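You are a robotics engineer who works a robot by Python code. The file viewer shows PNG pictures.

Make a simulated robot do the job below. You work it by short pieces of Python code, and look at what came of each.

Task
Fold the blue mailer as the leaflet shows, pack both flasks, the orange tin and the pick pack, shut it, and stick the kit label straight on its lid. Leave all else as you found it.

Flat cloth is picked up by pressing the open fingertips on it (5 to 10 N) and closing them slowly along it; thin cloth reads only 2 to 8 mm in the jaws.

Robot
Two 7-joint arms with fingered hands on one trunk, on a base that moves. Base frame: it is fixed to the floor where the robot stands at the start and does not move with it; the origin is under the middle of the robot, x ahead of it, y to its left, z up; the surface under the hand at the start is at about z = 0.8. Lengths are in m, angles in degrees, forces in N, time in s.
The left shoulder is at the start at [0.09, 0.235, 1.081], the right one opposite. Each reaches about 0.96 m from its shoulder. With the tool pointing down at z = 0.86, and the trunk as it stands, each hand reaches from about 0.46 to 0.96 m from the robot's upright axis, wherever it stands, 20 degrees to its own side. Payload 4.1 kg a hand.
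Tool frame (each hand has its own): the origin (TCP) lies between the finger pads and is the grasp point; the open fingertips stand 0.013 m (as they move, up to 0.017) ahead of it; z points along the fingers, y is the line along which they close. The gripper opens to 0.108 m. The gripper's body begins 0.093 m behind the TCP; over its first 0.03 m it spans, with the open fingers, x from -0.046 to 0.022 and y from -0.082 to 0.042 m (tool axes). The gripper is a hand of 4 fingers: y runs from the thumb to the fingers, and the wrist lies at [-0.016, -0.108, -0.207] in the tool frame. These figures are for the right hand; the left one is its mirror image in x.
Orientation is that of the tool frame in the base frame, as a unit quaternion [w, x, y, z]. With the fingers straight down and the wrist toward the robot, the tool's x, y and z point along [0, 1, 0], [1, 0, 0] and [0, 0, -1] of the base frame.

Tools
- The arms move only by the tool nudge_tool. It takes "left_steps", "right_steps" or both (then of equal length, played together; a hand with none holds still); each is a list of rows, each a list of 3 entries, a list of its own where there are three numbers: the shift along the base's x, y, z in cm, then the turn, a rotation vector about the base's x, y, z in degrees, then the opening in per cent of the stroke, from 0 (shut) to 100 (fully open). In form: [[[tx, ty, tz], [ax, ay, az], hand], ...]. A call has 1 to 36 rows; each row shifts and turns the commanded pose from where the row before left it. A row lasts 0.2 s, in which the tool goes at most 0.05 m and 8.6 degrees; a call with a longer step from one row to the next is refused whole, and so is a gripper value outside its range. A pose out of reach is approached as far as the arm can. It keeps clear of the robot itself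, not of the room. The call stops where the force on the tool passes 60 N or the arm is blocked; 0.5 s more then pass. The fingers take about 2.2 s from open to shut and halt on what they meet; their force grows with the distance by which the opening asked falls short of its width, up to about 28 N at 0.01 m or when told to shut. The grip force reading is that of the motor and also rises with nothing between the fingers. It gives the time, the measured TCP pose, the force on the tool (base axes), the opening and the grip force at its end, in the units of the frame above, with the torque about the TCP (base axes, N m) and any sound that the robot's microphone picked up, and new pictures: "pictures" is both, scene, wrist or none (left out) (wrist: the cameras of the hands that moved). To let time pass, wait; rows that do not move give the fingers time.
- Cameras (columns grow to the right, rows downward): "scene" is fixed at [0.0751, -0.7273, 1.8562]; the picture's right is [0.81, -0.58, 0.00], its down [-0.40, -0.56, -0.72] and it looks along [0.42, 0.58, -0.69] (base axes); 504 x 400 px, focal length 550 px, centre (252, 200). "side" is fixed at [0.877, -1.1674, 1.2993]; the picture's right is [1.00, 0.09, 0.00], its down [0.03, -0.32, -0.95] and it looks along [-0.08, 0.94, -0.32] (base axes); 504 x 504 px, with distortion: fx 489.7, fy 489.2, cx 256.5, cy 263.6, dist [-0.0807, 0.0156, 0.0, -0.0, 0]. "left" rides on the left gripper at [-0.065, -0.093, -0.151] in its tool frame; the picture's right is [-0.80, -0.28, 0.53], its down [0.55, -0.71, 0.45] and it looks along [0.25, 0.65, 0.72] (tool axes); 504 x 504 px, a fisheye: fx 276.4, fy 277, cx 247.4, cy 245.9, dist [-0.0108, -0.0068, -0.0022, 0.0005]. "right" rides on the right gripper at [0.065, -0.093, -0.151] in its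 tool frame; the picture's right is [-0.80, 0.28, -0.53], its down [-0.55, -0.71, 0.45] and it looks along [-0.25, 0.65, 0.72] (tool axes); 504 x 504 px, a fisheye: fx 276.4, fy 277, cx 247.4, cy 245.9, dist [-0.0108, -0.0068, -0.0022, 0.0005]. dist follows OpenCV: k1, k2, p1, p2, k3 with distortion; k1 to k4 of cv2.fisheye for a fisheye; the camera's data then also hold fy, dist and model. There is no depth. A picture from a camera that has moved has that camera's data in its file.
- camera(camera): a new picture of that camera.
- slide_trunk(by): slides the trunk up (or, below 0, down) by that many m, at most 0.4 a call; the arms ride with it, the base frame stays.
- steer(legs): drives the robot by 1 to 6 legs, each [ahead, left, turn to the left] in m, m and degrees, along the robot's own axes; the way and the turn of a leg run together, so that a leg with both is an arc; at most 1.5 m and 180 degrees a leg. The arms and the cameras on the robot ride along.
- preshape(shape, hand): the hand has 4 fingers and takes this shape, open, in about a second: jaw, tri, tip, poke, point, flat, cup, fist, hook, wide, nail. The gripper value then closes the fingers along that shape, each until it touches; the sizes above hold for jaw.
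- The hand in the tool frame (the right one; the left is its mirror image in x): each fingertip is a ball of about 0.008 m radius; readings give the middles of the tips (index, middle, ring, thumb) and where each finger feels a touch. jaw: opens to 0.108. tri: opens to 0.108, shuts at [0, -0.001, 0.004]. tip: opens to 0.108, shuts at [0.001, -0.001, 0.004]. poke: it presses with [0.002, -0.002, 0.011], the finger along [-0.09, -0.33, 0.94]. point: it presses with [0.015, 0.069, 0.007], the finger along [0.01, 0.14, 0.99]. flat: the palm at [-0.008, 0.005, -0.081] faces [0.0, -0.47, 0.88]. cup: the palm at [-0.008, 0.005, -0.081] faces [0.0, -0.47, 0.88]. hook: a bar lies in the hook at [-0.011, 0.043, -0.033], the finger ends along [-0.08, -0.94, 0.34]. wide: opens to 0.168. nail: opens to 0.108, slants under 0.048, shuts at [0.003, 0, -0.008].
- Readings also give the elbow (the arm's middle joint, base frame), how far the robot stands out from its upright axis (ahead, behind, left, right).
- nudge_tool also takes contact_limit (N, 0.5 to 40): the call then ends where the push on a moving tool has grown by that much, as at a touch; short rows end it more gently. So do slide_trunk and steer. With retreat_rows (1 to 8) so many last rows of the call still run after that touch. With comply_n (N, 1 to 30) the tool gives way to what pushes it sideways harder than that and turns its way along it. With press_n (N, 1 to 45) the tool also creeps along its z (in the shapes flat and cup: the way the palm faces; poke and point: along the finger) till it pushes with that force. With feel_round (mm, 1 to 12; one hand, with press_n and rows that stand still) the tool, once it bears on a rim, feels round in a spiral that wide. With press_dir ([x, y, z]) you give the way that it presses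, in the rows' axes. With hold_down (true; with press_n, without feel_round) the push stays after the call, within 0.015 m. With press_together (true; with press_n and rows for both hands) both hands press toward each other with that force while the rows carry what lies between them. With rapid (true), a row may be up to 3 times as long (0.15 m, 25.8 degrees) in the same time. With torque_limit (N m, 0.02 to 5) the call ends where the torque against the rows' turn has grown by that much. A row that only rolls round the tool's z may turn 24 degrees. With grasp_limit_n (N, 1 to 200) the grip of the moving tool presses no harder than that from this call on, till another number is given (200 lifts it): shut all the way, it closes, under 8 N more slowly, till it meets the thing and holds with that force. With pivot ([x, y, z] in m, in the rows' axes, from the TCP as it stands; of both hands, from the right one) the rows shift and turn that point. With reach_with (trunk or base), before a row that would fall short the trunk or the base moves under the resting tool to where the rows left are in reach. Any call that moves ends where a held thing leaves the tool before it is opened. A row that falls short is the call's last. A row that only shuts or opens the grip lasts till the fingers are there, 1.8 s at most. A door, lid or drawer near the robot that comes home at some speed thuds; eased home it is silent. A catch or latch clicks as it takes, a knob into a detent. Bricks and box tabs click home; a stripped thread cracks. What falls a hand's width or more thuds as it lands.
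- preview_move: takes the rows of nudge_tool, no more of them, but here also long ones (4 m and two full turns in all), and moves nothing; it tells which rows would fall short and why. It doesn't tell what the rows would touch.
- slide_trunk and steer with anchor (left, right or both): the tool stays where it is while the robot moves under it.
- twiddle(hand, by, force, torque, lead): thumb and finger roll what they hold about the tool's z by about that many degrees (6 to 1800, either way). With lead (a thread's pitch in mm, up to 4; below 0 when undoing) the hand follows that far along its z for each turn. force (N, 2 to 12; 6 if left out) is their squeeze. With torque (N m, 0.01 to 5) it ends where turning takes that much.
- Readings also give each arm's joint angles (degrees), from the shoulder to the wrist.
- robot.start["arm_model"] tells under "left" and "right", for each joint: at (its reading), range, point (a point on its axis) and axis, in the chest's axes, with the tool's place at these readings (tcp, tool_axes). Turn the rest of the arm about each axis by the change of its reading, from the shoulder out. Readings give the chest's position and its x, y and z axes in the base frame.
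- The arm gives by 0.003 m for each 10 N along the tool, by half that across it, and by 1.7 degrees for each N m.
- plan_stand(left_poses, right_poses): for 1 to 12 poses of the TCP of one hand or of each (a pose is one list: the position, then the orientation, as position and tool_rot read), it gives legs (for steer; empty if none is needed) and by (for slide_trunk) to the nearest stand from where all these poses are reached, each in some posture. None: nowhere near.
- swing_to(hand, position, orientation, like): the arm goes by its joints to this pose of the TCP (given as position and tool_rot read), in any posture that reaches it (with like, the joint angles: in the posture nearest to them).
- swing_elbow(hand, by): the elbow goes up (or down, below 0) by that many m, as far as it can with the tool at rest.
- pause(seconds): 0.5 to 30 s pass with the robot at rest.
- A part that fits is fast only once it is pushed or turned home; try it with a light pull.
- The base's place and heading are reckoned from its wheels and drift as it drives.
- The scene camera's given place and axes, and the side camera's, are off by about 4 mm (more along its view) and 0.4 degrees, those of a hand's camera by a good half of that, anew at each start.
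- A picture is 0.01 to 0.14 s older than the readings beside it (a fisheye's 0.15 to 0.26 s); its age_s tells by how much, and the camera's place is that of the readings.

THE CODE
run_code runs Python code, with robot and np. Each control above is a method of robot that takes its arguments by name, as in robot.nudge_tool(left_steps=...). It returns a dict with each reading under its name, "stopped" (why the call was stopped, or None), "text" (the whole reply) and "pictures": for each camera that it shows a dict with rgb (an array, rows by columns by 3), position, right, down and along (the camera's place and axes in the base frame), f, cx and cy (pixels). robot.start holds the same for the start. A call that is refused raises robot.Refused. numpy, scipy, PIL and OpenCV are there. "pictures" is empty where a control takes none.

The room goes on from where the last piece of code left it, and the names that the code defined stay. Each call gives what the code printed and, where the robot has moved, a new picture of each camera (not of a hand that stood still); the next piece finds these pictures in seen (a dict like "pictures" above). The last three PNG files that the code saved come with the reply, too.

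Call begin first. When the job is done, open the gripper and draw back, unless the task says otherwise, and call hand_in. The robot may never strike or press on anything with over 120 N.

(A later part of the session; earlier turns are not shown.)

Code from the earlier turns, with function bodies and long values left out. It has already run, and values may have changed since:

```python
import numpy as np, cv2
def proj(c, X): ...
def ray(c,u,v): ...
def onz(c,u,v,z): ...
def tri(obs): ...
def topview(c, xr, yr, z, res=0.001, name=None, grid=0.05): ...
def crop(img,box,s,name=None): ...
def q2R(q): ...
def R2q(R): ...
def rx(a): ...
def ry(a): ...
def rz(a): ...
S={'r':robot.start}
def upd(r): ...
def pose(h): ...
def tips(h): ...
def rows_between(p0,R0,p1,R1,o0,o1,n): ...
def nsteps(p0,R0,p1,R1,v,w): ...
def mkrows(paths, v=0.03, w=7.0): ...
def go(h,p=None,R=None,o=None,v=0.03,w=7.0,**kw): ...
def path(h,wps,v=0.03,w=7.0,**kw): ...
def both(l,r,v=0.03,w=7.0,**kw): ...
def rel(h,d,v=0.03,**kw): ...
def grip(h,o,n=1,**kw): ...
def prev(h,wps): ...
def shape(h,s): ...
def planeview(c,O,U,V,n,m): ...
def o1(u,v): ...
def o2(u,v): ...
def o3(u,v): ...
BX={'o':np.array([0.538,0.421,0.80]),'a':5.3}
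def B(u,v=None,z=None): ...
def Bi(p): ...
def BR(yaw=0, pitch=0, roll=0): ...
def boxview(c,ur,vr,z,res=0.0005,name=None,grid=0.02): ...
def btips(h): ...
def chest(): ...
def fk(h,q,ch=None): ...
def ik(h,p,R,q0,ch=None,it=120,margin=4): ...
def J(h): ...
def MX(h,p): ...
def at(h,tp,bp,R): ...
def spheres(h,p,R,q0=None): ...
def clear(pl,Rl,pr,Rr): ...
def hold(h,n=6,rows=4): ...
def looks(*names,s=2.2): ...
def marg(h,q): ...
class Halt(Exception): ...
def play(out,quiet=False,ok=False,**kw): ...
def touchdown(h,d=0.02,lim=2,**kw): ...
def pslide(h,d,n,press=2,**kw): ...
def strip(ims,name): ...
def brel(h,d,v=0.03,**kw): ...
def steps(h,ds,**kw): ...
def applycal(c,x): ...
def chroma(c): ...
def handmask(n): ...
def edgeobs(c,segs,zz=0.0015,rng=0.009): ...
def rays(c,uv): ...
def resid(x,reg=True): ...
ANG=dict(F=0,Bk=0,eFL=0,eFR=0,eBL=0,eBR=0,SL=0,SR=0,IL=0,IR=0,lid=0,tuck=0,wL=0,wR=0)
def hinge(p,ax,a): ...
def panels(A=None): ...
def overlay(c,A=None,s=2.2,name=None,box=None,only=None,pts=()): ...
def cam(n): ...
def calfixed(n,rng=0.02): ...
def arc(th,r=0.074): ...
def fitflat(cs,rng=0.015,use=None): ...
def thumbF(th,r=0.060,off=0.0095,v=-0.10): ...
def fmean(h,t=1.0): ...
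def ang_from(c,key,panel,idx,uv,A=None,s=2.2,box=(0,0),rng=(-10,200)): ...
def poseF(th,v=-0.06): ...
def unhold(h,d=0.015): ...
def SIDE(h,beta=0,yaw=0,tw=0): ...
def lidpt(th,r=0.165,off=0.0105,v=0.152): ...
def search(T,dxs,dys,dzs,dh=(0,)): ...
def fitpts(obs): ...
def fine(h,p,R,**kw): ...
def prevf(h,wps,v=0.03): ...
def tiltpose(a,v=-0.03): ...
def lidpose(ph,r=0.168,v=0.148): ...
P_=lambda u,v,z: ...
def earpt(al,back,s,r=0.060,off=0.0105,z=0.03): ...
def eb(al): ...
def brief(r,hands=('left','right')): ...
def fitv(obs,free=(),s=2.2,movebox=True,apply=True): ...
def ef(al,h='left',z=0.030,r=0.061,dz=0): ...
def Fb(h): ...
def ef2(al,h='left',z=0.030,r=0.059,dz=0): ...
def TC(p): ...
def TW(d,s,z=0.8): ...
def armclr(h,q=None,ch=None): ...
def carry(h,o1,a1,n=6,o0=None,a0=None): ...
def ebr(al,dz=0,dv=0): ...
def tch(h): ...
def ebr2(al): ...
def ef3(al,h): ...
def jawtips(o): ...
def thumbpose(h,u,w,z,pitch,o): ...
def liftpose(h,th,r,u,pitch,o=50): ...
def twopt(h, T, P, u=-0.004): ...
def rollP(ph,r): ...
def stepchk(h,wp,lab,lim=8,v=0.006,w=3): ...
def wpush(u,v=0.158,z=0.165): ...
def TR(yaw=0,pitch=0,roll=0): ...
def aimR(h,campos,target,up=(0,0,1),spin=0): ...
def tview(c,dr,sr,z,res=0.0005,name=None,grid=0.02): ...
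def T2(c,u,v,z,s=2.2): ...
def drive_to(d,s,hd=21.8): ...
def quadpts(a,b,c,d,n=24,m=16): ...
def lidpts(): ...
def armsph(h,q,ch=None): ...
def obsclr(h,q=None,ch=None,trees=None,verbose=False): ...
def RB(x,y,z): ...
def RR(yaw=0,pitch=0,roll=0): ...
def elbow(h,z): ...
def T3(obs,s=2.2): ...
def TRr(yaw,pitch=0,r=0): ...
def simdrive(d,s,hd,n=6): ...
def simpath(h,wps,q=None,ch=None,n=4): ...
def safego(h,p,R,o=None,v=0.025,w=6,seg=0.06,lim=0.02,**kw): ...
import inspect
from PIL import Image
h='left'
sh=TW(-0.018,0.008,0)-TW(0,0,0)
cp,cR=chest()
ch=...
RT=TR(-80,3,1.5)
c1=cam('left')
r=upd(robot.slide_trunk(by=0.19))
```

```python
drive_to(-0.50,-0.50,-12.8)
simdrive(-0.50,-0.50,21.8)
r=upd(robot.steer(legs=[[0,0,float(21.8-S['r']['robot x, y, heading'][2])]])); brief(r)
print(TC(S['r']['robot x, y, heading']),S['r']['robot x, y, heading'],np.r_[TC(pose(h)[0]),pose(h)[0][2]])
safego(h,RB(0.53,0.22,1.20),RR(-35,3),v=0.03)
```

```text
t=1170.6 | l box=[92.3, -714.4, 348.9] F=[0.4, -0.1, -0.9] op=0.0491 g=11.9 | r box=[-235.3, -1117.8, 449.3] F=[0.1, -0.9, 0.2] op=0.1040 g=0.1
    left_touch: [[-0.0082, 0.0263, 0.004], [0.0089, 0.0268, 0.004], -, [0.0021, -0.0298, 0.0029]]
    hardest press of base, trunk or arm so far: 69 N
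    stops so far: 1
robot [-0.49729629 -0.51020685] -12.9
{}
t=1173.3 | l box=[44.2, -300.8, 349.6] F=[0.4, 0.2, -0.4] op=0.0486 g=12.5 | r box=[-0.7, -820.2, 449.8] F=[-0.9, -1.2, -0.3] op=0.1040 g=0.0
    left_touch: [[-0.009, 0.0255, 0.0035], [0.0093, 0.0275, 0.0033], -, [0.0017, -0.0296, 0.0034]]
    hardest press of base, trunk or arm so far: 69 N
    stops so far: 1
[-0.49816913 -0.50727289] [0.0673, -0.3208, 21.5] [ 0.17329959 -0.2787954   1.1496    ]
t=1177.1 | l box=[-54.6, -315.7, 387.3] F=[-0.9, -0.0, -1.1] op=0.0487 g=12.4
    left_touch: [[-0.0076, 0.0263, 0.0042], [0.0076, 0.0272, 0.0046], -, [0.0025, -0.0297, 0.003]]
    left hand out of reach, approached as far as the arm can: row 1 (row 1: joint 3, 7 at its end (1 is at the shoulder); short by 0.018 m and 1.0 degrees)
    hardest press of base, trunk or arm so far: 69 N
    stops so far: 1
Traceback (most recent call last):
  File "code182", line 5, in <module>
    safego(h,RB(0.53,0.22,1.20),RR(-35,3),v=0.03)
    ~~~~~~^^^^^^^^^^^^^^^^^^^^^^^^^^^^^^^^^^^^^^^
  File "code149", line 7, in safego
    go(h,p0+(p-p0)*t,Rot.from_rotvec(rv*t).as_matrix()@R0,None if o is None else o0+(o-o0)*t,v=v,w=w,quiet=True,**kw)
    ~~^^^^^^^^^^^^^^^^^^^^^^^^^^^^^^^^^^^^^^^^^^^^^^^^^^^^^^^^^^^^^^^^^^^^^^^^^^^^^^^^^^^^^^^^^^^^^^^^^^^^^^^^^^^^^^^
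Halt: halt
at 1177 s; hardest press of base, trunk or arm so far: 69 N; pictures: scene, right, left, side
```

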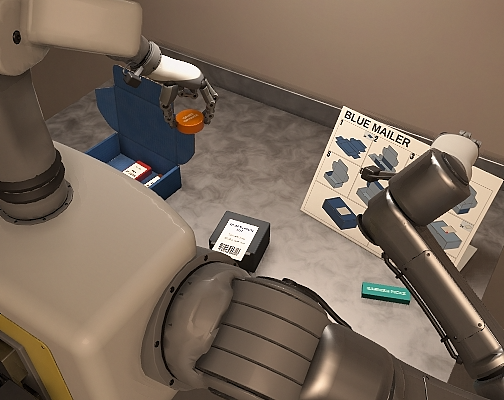

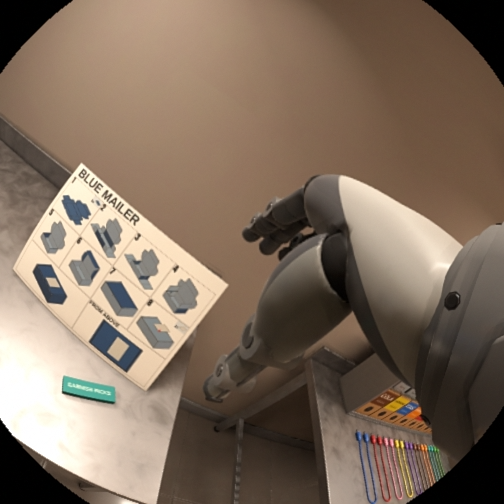

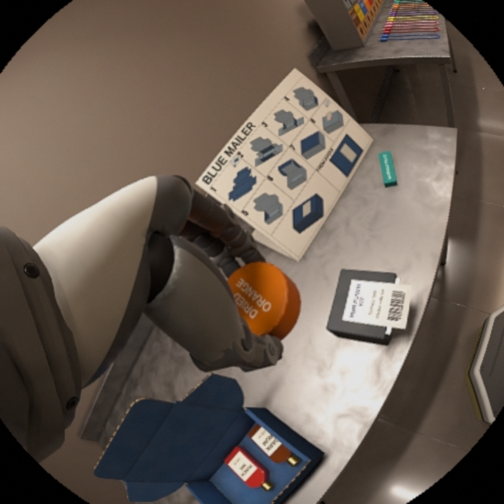

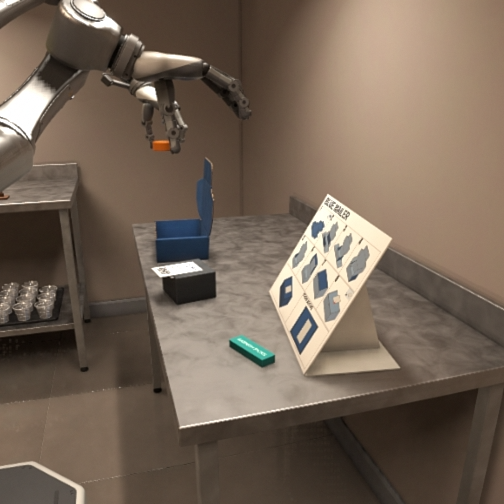

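```python
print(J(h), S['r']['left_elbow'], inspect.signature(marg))
print([j['range'] for j in robot.start['arm_model']['left']['joints']] if 'joints' in robot.start['arm_model']['left'] else robot.start['arm_model']['left'].keys())
chB=(TW(-0.49,0.07,1.222),rz(21.4))
rng=np.random.default_rng(0); sols=[]
for i in range(60):
    q0=np.array([rng.uniform(0,130),rng.uniform(10,110),rng.uniform(-140,0),rng.uniform(40,130),rng.uniform(-90,90),rng.uniform(-80,80),rng.uniform(-140,140)])
    q,e=ik(h,B(0.0,0.067,0.03),BR(-15,3),q0,chB)
    if e<0.001: sols.append((round(float(np.min(marg(h,q))),0),np.round(q).astype(int).tolist(),round(fk(h,q,chB)[2][3][2],2),round(armclr(h,q,chB),3),obsclr(h,q,chB)['lid']))
for s_ in sorted(sols,reverse=True)[:14]: print(s_)
```

```text
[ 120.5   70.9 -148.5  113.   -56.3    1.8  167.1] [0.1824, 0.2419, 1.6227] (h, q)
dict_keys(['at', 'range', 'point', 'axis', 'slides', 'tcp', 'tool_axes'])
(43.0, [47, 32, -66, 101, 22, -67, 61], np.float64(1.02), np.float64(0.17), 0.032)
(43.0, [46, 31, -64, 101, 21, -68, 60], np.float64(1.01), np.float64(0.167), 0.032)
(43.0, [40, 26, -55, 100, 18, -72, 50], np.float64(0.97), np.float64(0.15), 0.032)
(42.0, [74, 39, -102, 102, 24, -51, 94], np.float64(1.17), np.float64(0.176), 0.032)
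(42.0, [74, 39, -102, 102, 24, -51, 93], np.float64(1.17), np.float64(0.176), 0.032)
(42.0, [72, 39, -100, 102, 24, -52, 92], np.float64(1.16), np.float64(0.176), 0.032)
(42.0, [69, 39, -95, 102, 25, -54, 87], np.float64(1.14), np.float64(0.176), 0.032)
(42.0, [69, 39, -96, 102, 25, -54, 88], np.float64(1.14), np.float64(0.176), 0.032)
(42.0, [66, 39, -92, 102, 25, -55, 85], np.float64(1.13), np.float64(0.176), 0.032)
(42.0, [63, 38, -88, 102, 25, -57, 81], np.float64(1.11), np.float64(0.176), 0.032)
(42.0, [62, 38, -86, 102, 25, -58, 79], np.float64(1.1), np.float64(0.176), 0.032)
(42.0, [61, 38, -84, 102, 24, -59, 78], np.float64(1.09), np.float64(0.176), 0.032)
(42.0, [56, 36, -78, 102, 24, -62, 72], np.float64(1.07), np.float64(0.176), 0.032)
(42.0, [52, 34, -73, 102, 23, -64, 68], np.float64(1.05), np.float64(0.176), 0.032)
at 1177 s; hardest press of base, trunk or arm so far: 69 N; pictures: none, as the robot has not moved
```

```python
pt,Rt=RB(0.55,0.20,1.20),RR(-20,3)
q,e=ik(h,pt,Rt,np.array([70,39,-95,102,25,-54,87.])); print(np.round(q),e,fk(h,q)[2][3])
q0=J(h)
for t in np.linspace(0,1,7):
    qq=q0+(q-q0)*t; p_,R_=fk(h,qq)[:2]; print(np.round(np.r_[TC(p_),p_[2]],3),round(np.degrees(np.arccos(-R_[2,2]))),obsclr(h,qq))
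```

```text
[ 79.  80. -93. 140.  38. -53.  79.] 1.0475423844223411e-05 [0.13920076 0.30084154 1.4839698 ]
[ 0.071 -0.286  1.191] 3 {'leaf': 0.404, 'lid': 0.265, 'disp': 0.301, 'wall': 0.581}
[ 0.08  -0.349  1.216] 14 {'leaf': 0.397, 'lid': 0.312, 'disp': 0.326, 'wall': 0.577}
[ 0.095 -0.379  1.242] 21 {'leaf': 0.398, 'lid': 0.34, 'disp': 0.351, 'wall': 0.567}
[ 0.107 -0.382  1.254] 24 {'leaf': 0.396, 'lid': 0.343, 'disp': 0.363, 'wall': 0.558}
[ 0.109 -0.365  1.249] 22 {'leaf': 0.396, 'lid': 0.329, 'disp': 0.358, 'wall': 0.557}
[ 0.092 -0.339  1.228] 14 {'leaf': 0.401, 'lid': 0.306, 'disp': 0.338, 'wall': 0.569}
[ 0.053 -0.31   1.2  ] 3 {'leaf': 0.417, 'lid': 0.289, 'disp': 0.31, 'wall': 0.599}
at 1177 s; hardest press of base, trunk or arm so far: 69 N; pictures: none, as the robot has not moved
```

```python
pt,Rt=RB(0.58,0.20,1.19),RR(-20,3)
q,e=ik(h,pt,Rt,q); print(np.round(q))
r=upd(robot.swing_to(hand='left',position=[float(x) for x in pt],orientation=[float(x) for x in R2q(Rt)],like=[float(x) for x in q])); brief(r); print(J(h))
cp,cR=chest(); ch=(cp-[0,0,0.19],cR); print(obsclr(h,J(h),ch),obsclr('right',J('right'),ch),armclr('right',J('right'),ch))
r=upd(robot.slide_trunk(by=-0.19)); brief(r)
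print(np.r_[TC(pose('right')[0]),pose('right')[0][2]],J('right'),S['r']['right_elbow'])
```

```text
[ 79.  77. -93. 134.  39. -51.  77.]
Traceback (most recent call last):
  File "code185", line 3, in <module>
    r=upd(robot.swing_to(hand='left',position=[float(x) for x in pt],orientation=[float(x) for x in R2q(Rt)],like=[float(x) for x in q])); brief(r); print(J(h))
          ~~~~~~~~~~~~~~^^^^^^^^^^^^^^^^^^^^^^^^^^^^^^^^^^^^^^^^^^^^^^^^^^^^^^^^^^^^^^^^^^^^^^^^^^^^^^^^^^^^^^^^^^^^^^^^^^^^^^^^^^^^^^^^
Refused: it found no way there; nothing moved
at 1177 s; hardest press of base, trunk or arm so far: 69 N; pictures: scene, side
```

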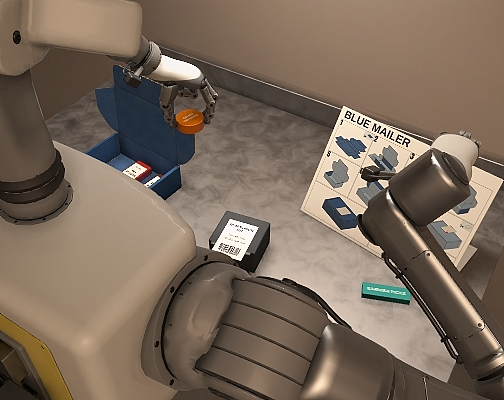

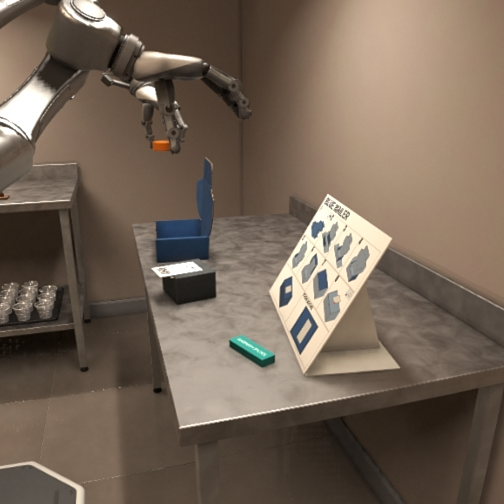

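```python
for k in range(3):
    r=upd(robot.swing_elbow(hand='left',by=-0.06)); print(r['stopped'],J(h),S['r']['left_elbow'],np.round(pose(h)[0],3),S['r']['left_opening'])
```

```text
None [ 120.5   71.1 -148.5  113.1  -57.6    1.5  168.7] [0.1816, 0.2394, 1.6222] [0.516 0.097 1.187] 0.0487
None [ 120.4   71.2 -148.3  113.   -57.6    1.9  168.6] [0.1827, 0.2431, 1.6187] [0.516 0.098 1.187] 0.0487
None [ 120.4   71.2 -148.3  113.   -57.6    1.9  168.6] [0.1827, 0.2431, 1.6187] [0.516 0.098 1.187] 0.0479
at 1179 s; hardest press of base, trunk or arm so far: 69 N; pictures: scene, side
```

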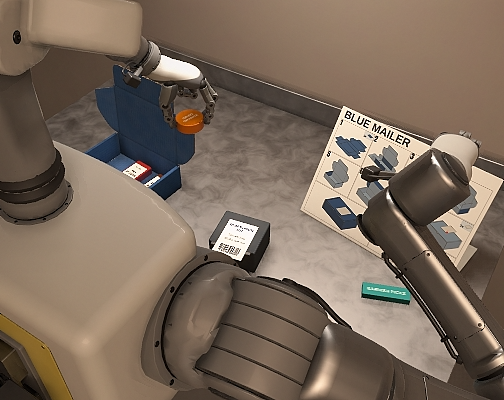

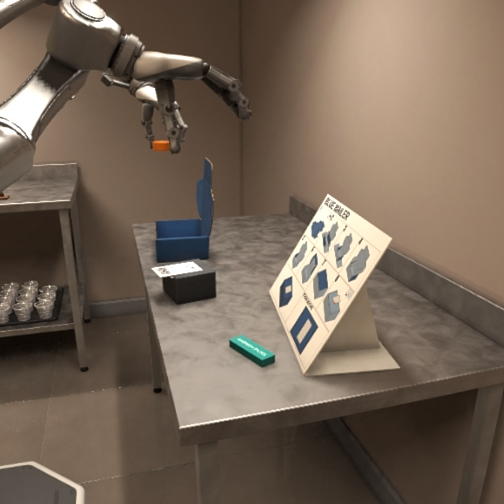

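```python
def jfollow(h,qt,n=8,**kw):
    for k in range(n):
        q0=J(h); qq=q0+(np.array(qt,float)-q0)/(n-k); p_,R_=fk(h,qq)[:2]
        pf,Rf=fk(h,q0)[:2]; pm,Rm=pose(h)
        go(h,p_+(pm-pf),R_@Rf.T@Rm,v=0.02,w=5,quiet=True,ok=True,**kw)
        print(np.round(J(h)).astype(int).tolist(),np.round(np.r_[TC(pose(h)[0]),pose(h)[0][2]],3),round(np.degrees(np.arccos(-pose(h)[1][2,2]))),S['r'][h+'_opening'],min(obsclr(h).values()))
jfollow(h,[112,72,-138,117,-52,-22,150],3)
```

```text
[118, 71, -146, 114, -59, -7, 166] [ 0.088 -0.313  1.2  ] 12 0.0479 0.283
[114, 72, -140, 116, -51, -14, 152] [ 0.103 -0.34   1.218] 20 0.0479 0.302
[109, 74, -134, 118, -50, -20, 146] [ 0.119 -0.357  1.238] 28 0.0488 0.32
at 1183 s; hardest press of base, trunk or arm so far: 69 N; pictures: scene, left, side
```

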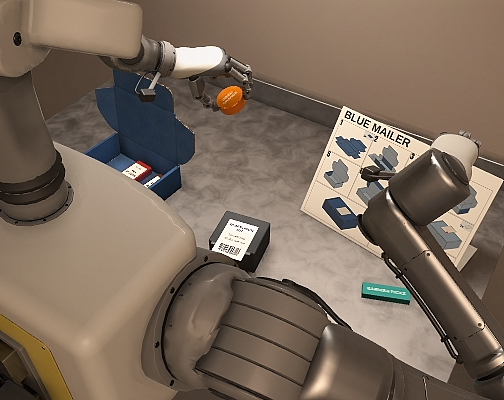

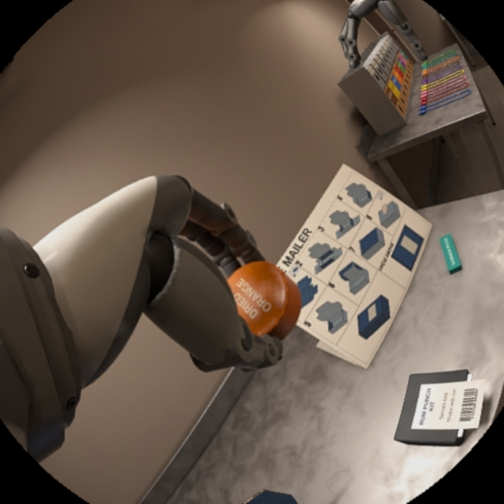

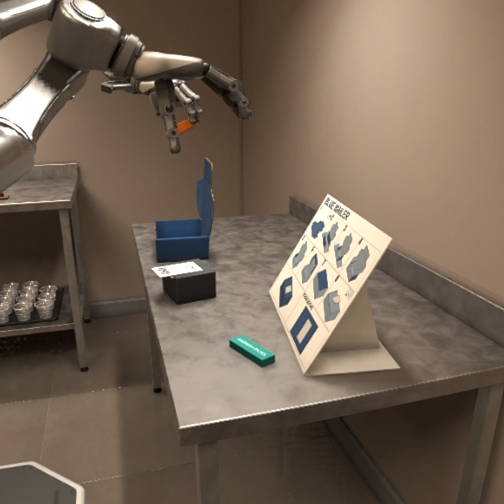

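```python
jfollow(h,[79,70,-95,128,30,-53,82],6)
safego(h,RB(0.58,0.20,1.19),RR(-20,3),v=0.03)
cp,cR=chest(); ch=(cp-[0,0,0.19],cR); o1,o2=obsclr(h,J(h),ch),obsclr('right',J('right'),ch); print(o1,o2,armclr('right',J('right'),ch))
if min(min(o1.values()),min(o2.values()))>0.06:
    r=upd(robot.slide_trunk(by=-0.19)); brief(r)
print(np.r_[TC(pose('right')[0]),pose('right')[0][2]],J('right'),S['r']['right_elbow'])
```

```text
[106, 72, -130, 119, -38, -27, 138] [ 0.137 -0.374  1.253] 31 0.0488 0.334
[106, 70, -130, 120, -29, -32, 134] [ 0.155 -0.381  1.26 ] 32 0.0487 0.338
[106, 68, -129, 121, -20, -37, 130] [ 0.165 -0.378  1.256] 31 0.0487 0.331
[106, 66, -130, 122, -9, -41, 126] [ 0.171 -0.37   1.239] 27 0.0487 0.314
[104, 65, -128, 124, 4, -43, 118] [ 0.162 -0.361  1.212] 20 0.0484 0.29
[102, 67, -125, 126, 20, -41, 102] [ 0.135 -0.334  1.18 ] 9 0.0488 0.259
left [ 0.0809 -0.3093  1.1896] {'leaf': 0.393, 'lid': 0.271, 'disp': 0.302, 'wall': 0.573, 'table': 0.539} [105, 75, -127, 133, 28, -38, 94] 1.5643
{'leaf': 0.303, 'lid': 0.17, 'disp': 0.112, 'wall': 0.573} {'leaf': 0.269, 'lid': 0.63, 'disp': 0.368, 'wall': 0.598} 0.2924956748897184
t=1193.5 | l box=[-44.8, -337.2, 198.8] F=[-0.1, 0.9, -0.4] op=0.0486 g=12.3 | r box=[-2.1, -820.3, 260.3] F=[-0.1, 0.7, 0.2] op=0.1040 g=0.0
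    left_touch: [[-0.0092, 0.0257, 0.0037], [0.0088, 0.0269, 0.0041], -, [0.0017, -0.0284, 0.0031]]
    hardest press of base, trunk or arm so far: 69 N
    stops so far: 1
[ 0.08419704 -0.79265373  1.0603    ] [ 24.2  54.2 -24.9 141.6  15.1 -85.   57.8] [0.4793, -0.7336, 1.0233]
at 1194 s; hardest press of base, trunk or arm so far: 69 N; pictures: scene, right, left, side
```

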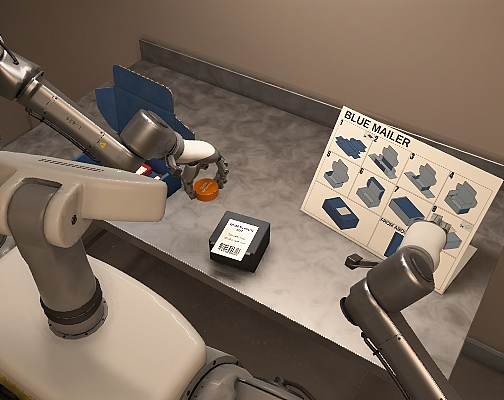

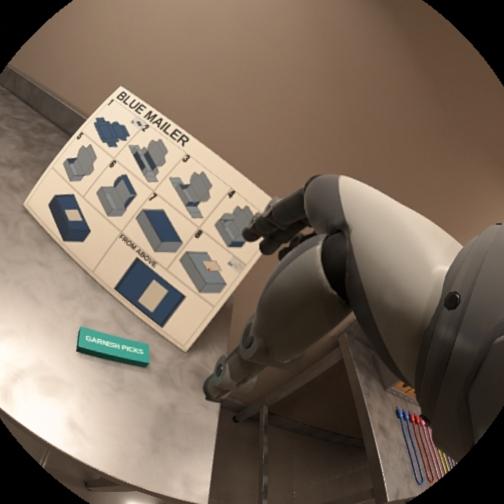

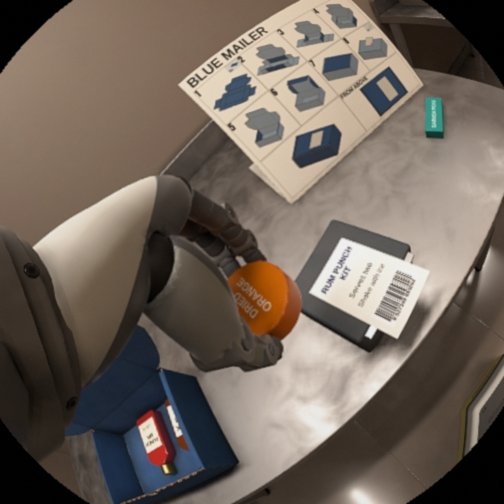

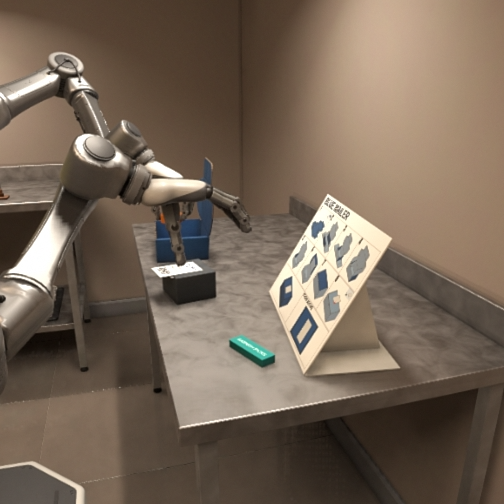

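```python
h='right'
elbow(h,1.12)
safego(h,TW(0.15,-0.74,0.93),TR(22,4),62,v=0.03)
c=cam('right'); tview(c,(0.06,0.28),(-0.85,-0.63),0.82,res=0.0004,name='t.png')
print(np.r_[TC(np.array(c['position'])),c['position'][2]])
```

```text
right elbow [-0.271 -1.093] 1.1206 [ 32.1  70.5 -40.4 142.1  14.9 -76.4  75.6]
right [ 0.1495 -0.7403  0.9288] {'leaf': 0.139, 'lid': 0.549, 'disp': 0.279, 'wall': 0.506, 'table': 0.271} [44, 61, -53, 118, 42, -60, 46] 1.1075
[ 0.02833569 -0.72204288  1.0747953 ]
at 1198 s; hardest press of base, trunk or arm so far: 69 N; pictures: scene, right, side, t.png
```

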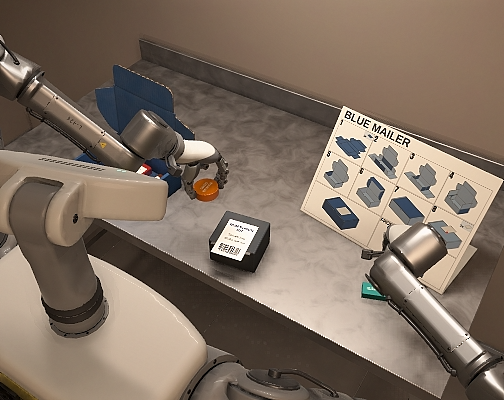

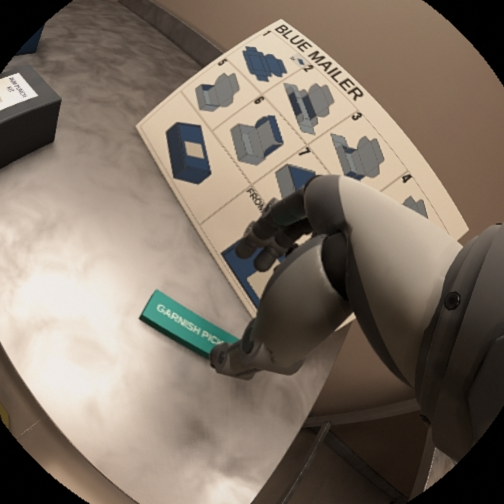

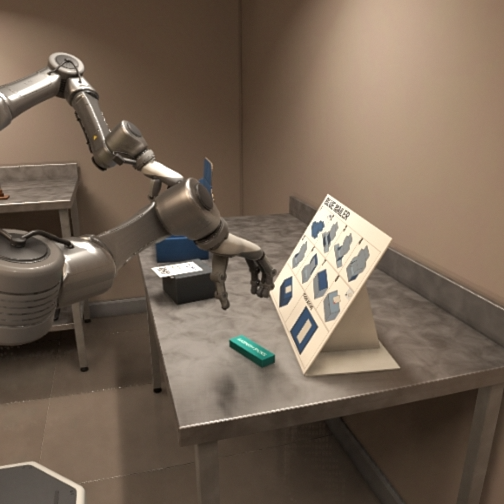

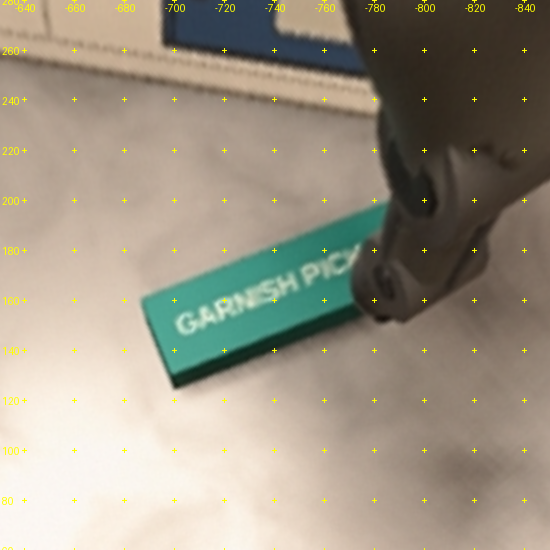

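```python
RP=TR(21.5,1.5)
safego(h,TW(0.167,-0.743,0.85),RP,55,v=0.02)
r=go(h,TW(0.167,-0.743,0.822),RP,55,v=0.006,contact_limit=3,ok=True,quiet=True); print(r['stopped'],Fb(h),tch(h))
if r['stopped'] is None:
    r=go(h,TW(0.167,-0.743,0.808),RP,55,v=0.002,contact_limit=2,ok=True,quiet=True); print(r['stopped'],Fb(h),tch(h))
print(np.r_[TC(pose(h)[0]),pose(h)[0][2]],np.round([np.r_[TC(t),t[2]] for t in tips(h)],4),armclr(h))
c=cam('right'); Image.fromarray(c['rgb']).resize((1008,1008),Image.LANCZOS).save('r.png')
```

```text
right [ 0.1656 -0.744   0.8492] {'leaf': 0.082, 'lid': 0.552, 'disp': 0.265, 'wall': 0.486, 'table': 0.203} [41, 55, -57, 108, 39, -54, 44] 1.0724
None [-0.07383737  0.44107601  0.1       ] None
t=1203.7 | r box=[76.3, -764.6, 13.5] F=[0.6, -0.6, 0.3] op=0.0590 g=0.0
    left_touch: [[-0.0082, 0.0263, 0.0048], [0.0074, 0.0276, 0.0033], -, [0.0021, -0.0288, 0.0028]]
    hardest press of base, trunk or arm so far: 69 N
    stops so far: 1
    stopped in row 8 (right hand): the force on the tool changed by as much as was asked
stopped in row 8 (right hand): the force on the tool changed by as much as was asked; the commanded pose now lies on the row's line, as far along as the tool got [ 0.55183206 -0.58777664  0.3       ] None
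[ 0.16690454 -0.74366526  0.8135    ] [[ 0.1989 -0.7223  0.8109]
 [ 0.205  -0.7399  0.8101]
 [ 0.2119 -0.7545  0.8147]
 [ 0.1336 -0.761   0.8098]] 0.16645003658375307
at 1204 s; hardest press of base, trunk or arm so far: 69 N; pictures: scene, right, side, r.png
```

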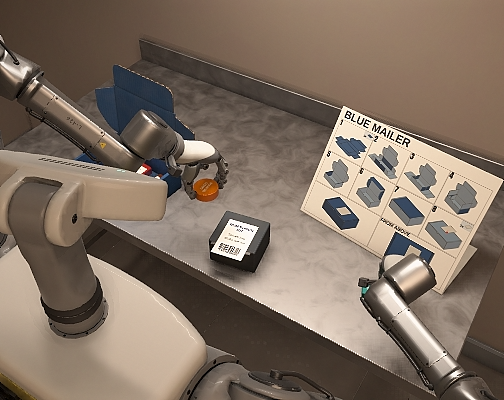

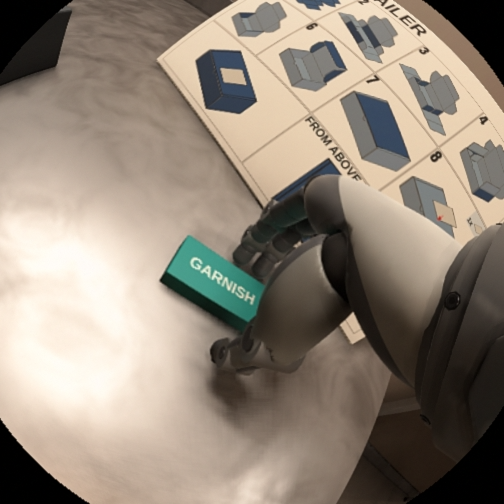

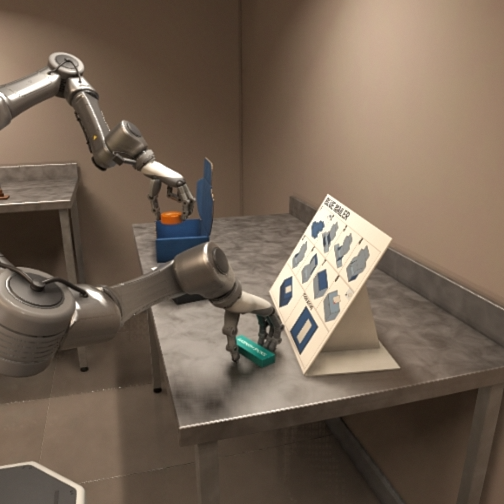

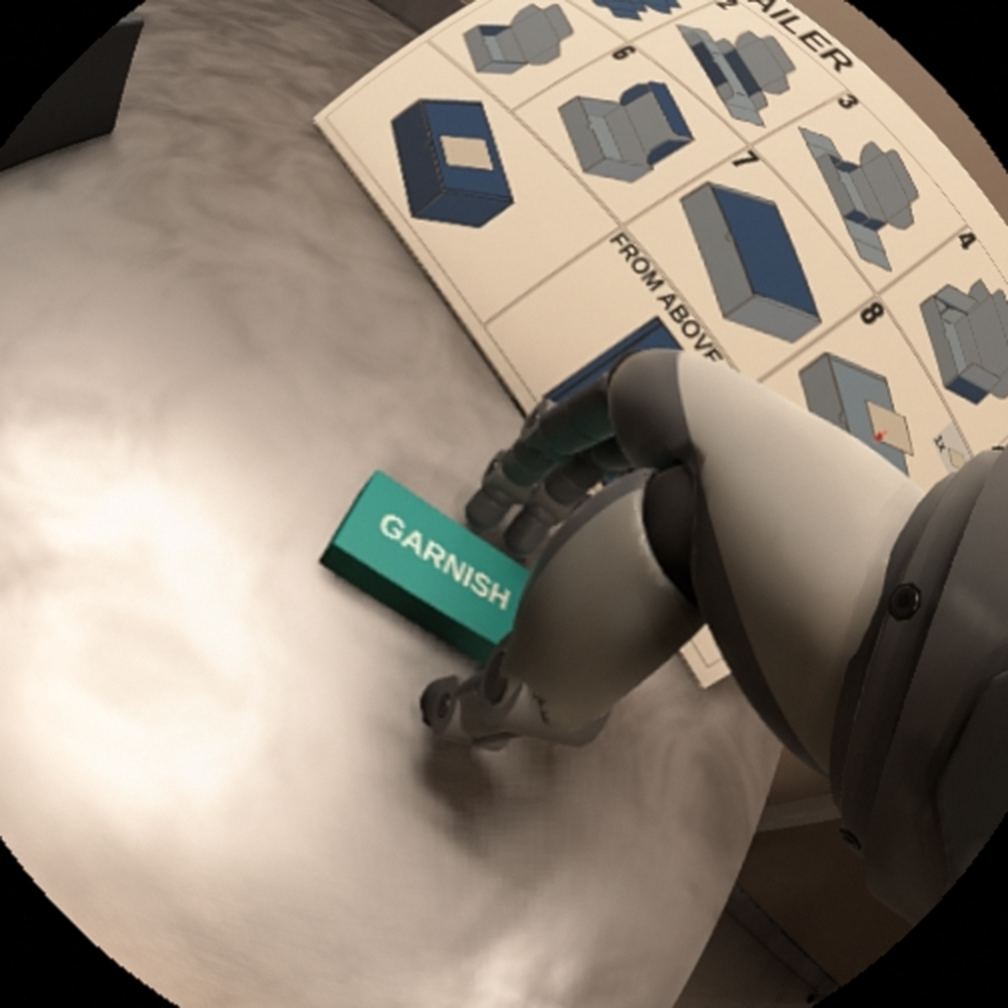

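```python
go(h,pose(h)[0]+[0,0,0.0005],RP,quiet=True)
grip(h,15,2,grasp_limit_n=10); grip(h,15,2,grasp_limit_n=10)
G_pk=(pose(h)[0].copy(),pose(h)[1].copy())
safego(h,TW(0.155,-0.745,0.86),RP,v=0.012)
safego(h,TW(0.14,-0.80,0.98),TR(15,4),v=0.03)
print(S['r']['right_opening'],tch(h))
c=cam('right'); Image.fromarray(c['rgb']).resize((1008,1008),Image.LANCZOS).save('r.png')
```

```text
t=1206.0 | r box=[76.1, -764.5, 13.4] F=[-0.7, -0.4, -0.5] op=0.0298 g=10.4
    left_mean force: [0.11, -0.05, -0.5]
    left_touch: [[-0.0087, 0.0266, 0.005], [0.0078, 0.0265, 0.0041], -, [0.0015, -0.0283, 0.0033]]
    right_mean force: [-0.1, -0.18, 0.56]
    right_touch: [[0.0084, 0.0159, 0.004], [-0.0097, 0.0146, 0.0039], [-0.0256, 0.015, 0.0], [-0.0022, -0.0181, 0.0036]]
    hardest press of base, trunk or arm so far: 69 N
    stops so far: 1
t=1207.0 | r box=[76.1, -764.4, 13.4] F=[-0.6, -0.0, 0.2] op=0.0298 g=10.0
    left_mean force: [-0.19, -0.22, -0.57]
    left_touch: [[-0.009, 0.0257, 0.0047], [0.0077, 0.0263, 0.0041], -, [0.0023, -0.029, 0.0021]]
    right_mean force: [0.05, -0.38, -0.1]
    right_touch: [[0.0089, 0.0161, 0.0041], [-0.0103, 0.0148, 0.0039], [-0.0273, 0.0145, 0.0003], [-0.0022, -0.019, 0.0038]]
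    hardest press of base, trunk or arm so far: 69 N
    stops so far: 1
right [ 0.1555 -0.7432  0.8592] {'leaf': 0.096, 'lid': 0.552, 'disp': 0.266, 'wall': 0.496, 'table': 0.212} [41, 56, -56, 111, 38, -56, 44] 1.0709
right [ 0.1406 -0.7997  0.9781] {'leaf': 0.162, 'lid': 0.614, 'disp': 0.351, 'wall': 0.514, 'table': 0.321} [44, 69, -48, 122, 48, -62, 50] 1.1481
0.0299 [[0.0093, 0.0153, 0.0033], [-0.0102, 0.0151, 0.0042], [-0.0268, 0.0152, 0.0003], [-0.0017, -0.0189, 0.0025]]
at 1211 s; hardest press of base, trunk or arm so far: 69 N; pictures: scene, right, side, r.png
```

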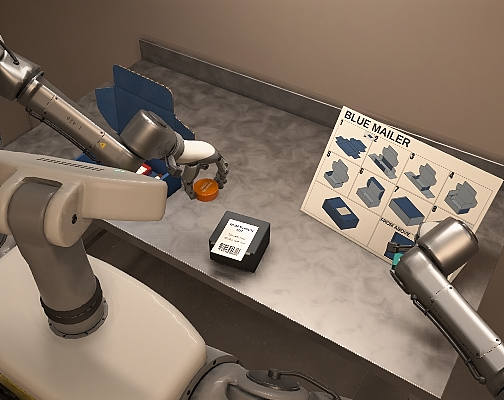

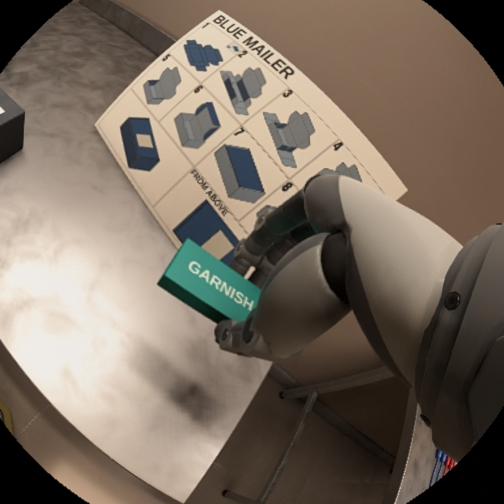

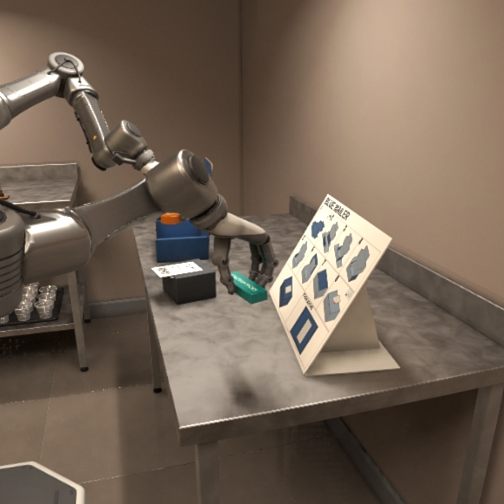

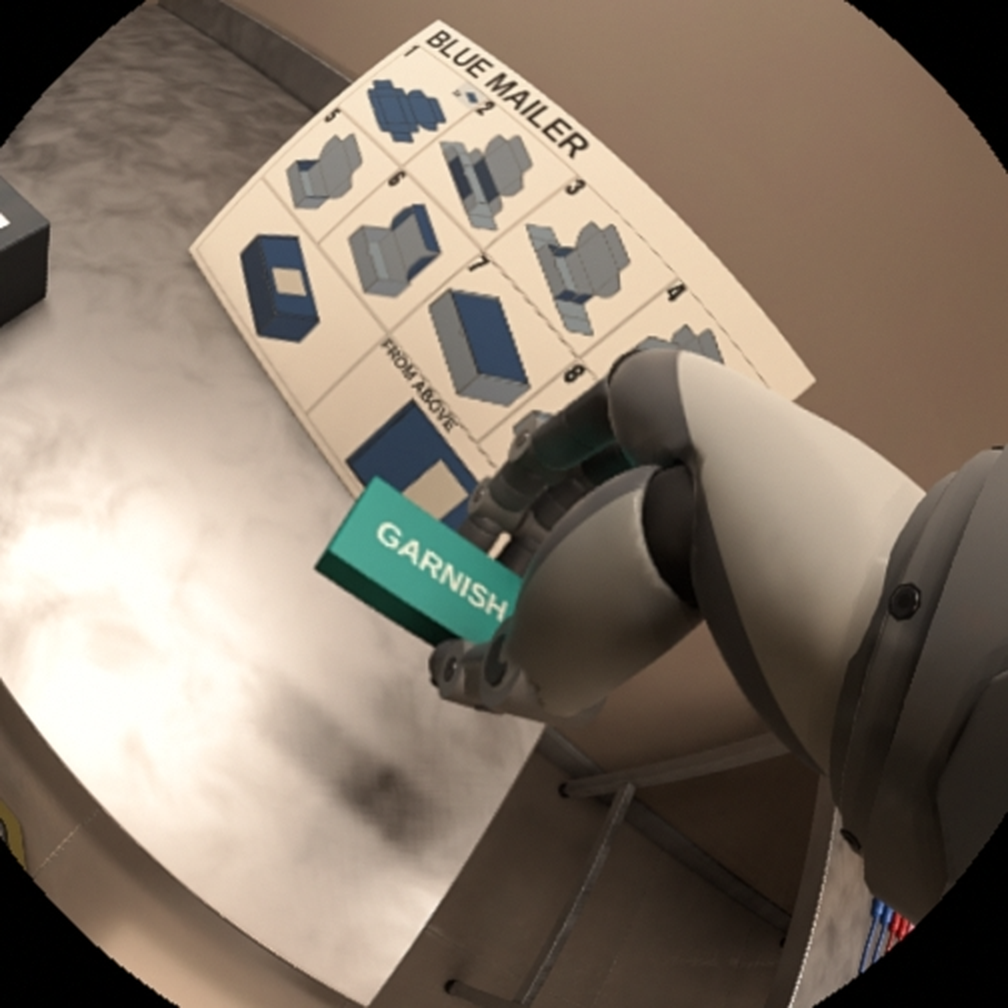

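```python
safego(h,TW(0.17,-0.90,0.93),TR(10,10),v=0.03)
c=cam('right')
# rectify on leaflet plane
P0=TW(0.312,-0.43); P1=TW(0.243,-0.845); P2=TW(0.458,-0.452,1.065)
ex=(P1-P0)/np.linalg.norm(P1-P0); ey=P2-P0; ey-=ex*(ex@ey); ey/=np.linalg.norm(ey)
import cv2
def planeview(c,O,ex,ey,xr,yr,res,name):
    X,Y=np.meshgrid(np.arange(xr[0],xr[1],res),np.arange(yr[1],yr[0],-res))
    P=O+X[...,None]*ex+Y[...,None]*ey
    uv=np.array(proj(c,P.reshape(-1,3))); uv=uv.reshape(X.shape+(2,)) if uv.shape[-1]==2 else uv.T.reshape(X.shape+(2,))
    im=cv2.remap(c['rgb'],uv[...,0].astype(np.float32),uv[...,1].astype(np.float32),cv2.INTER_CUBIC)
    if name: Image.fromarray(im).save(name)
    return im
im=planeview(c,P0,ex,ey,(0.20,0.44),(-0.02,0.20),0.0002,'pv.png')
```

```text
right [ 0.1684 -0.8994  0.9309] {'leaf': 0.126, 'lid': 0.697, 'disp': 0.419, 'wall': 0.493, 'table': 0.265} [32, 72, -44, 112, 42, -45, 47] 1.1334
at 1213 s; hardest press of base, trunk or arm so far: 69 N; pictures: scene, right, side, pv.png
```

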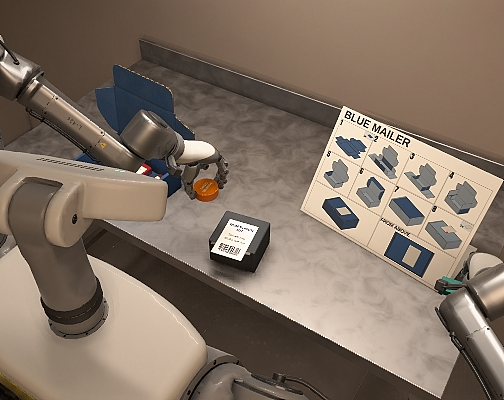

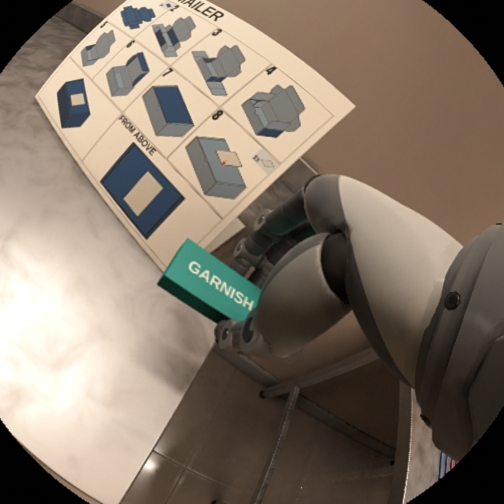

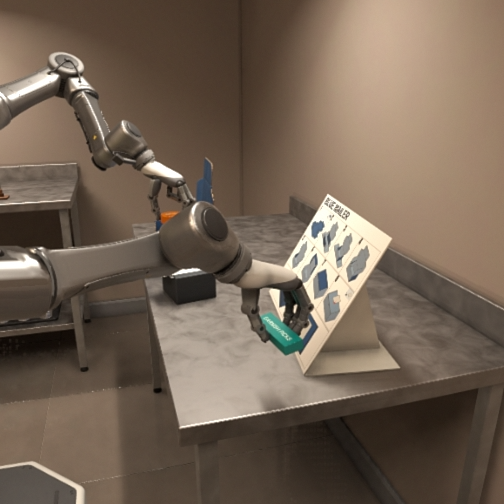

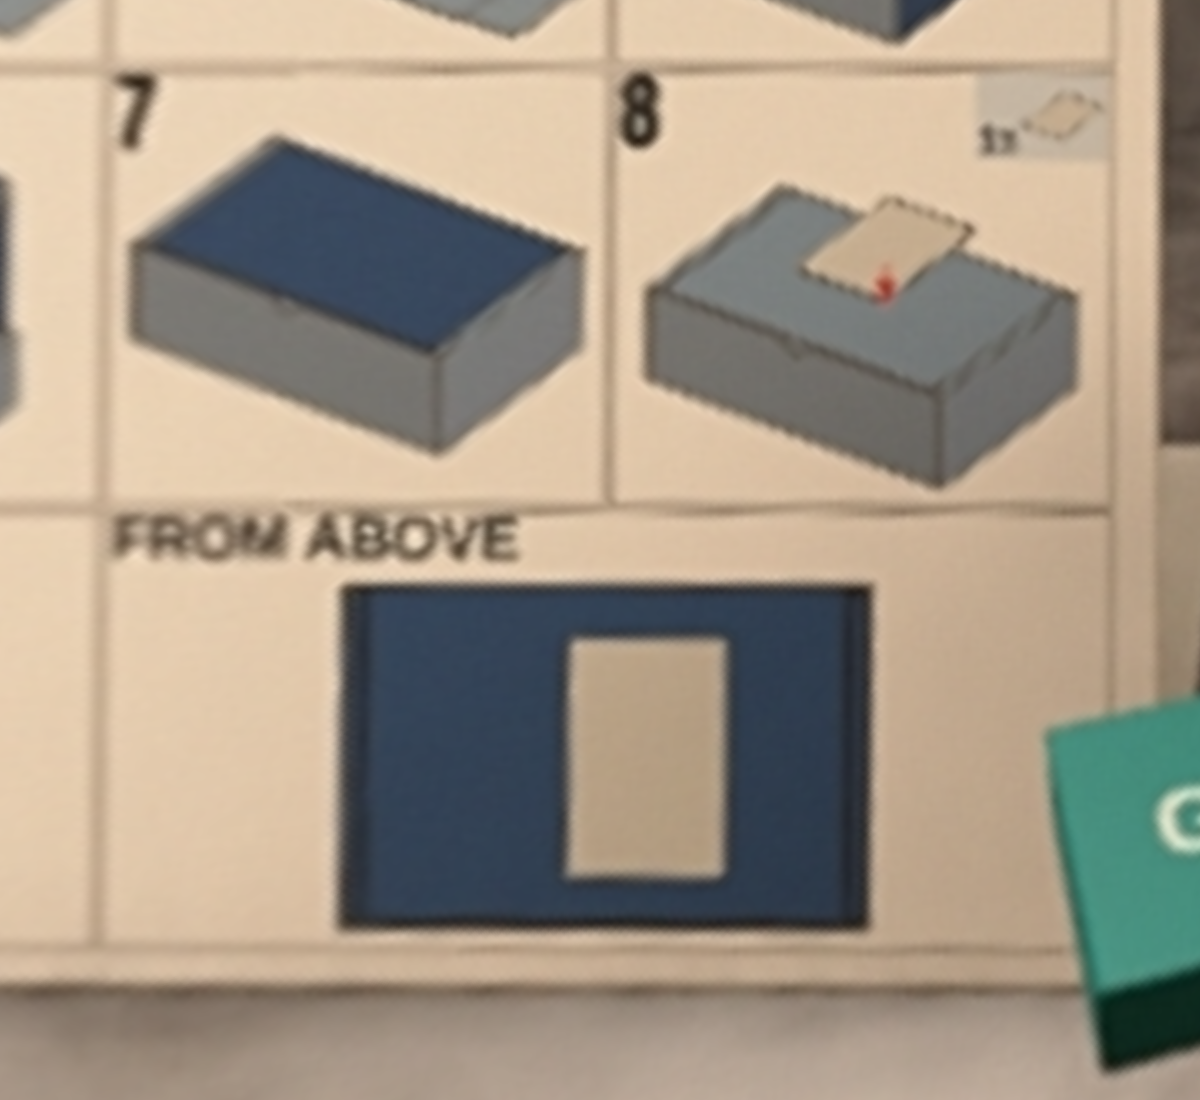

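```python
safego('right',RB(0.56,-0.27,1.02),RR(10,4),v=0.03)
elbow('left',1.22)
simdrive(-0.51,0.07,21.4)
```

```text
right [ 0.0616 -0.7787  1.0208] {'leaf': 0.256, 'lid': 0.614, 'disp': 0.346, 'wall': 0.597, 'table': 0.369} [41, 75, -44, 139, 45, -73, 65] 1.1689
left elbow [-0.197  0.045] 1.2226 [ 61.2  75.2 -69.8 135.5  44.3 -60.2  66.6]
{'llid': 0.119, 'ldisp': 0.114, 'rdisp': 0.136}
at 1219 s; hardest press of base, trunk or arm so far: 69 N; pictures: scene, right, side
```

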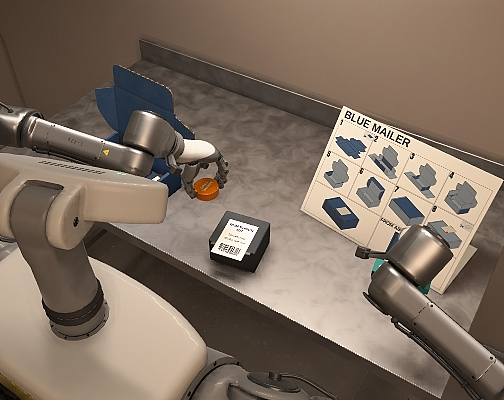

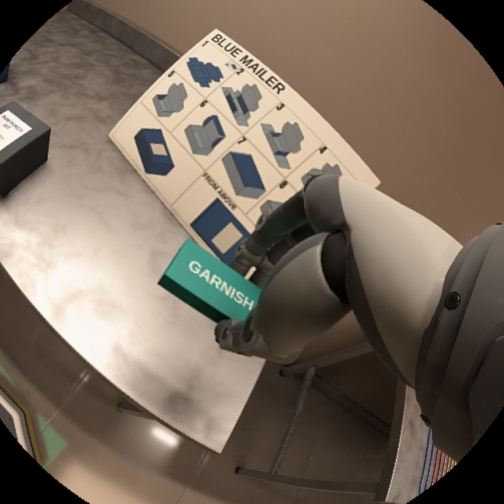

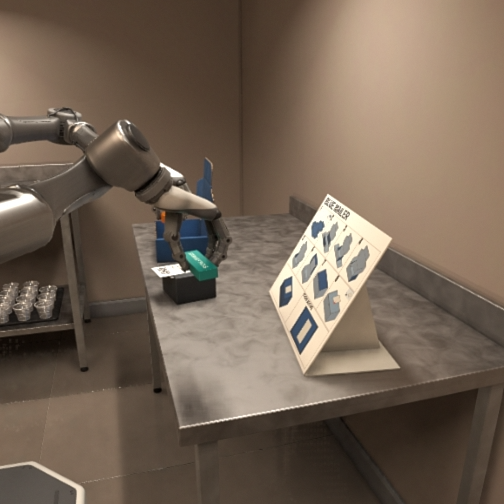

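```python
BX['o']=BX['o']+sh
drive_to(-0.51,0.05,21.4)
cl=cam('left'); cr=cam('right')
overlay(cl,ANG,name='ol.png'); overlay(cr,ANG,name='or.png')
```

```text
t=1222.6 | l box=[-80.8, 226.2, 199.4] F=[0.1, -0.0, -0.6] op=0.0490 g=11.8 | r box=[-61.2, -245.2, 220.1] F=[-0.1, -0.4, -1.2] op=0.0297 g=10.2
    left_touch: [[-0.0099, 0.0276, 0.0039], [0.0079, 0.0274, 0.0043], -, [0.0022, -0.0291, 0.0024]]
    right_touch: [[0.0089, 0.0156, 0.0043], [-0.0098, 0.0151, 0.005], [-0.0273, 0.0143, -0.0005], [-0.0015, -0.0185, 0.0034]]
    hardest press of base, trunk or arm so far: 69 N
    stops so far: 1
robot [-0.50171134  0.06173468] 21.1
at 1223 s; hardest press of base, trunk or arm so far: 69 N; pictures: scene, right, left, side, ol.png, or.png
```

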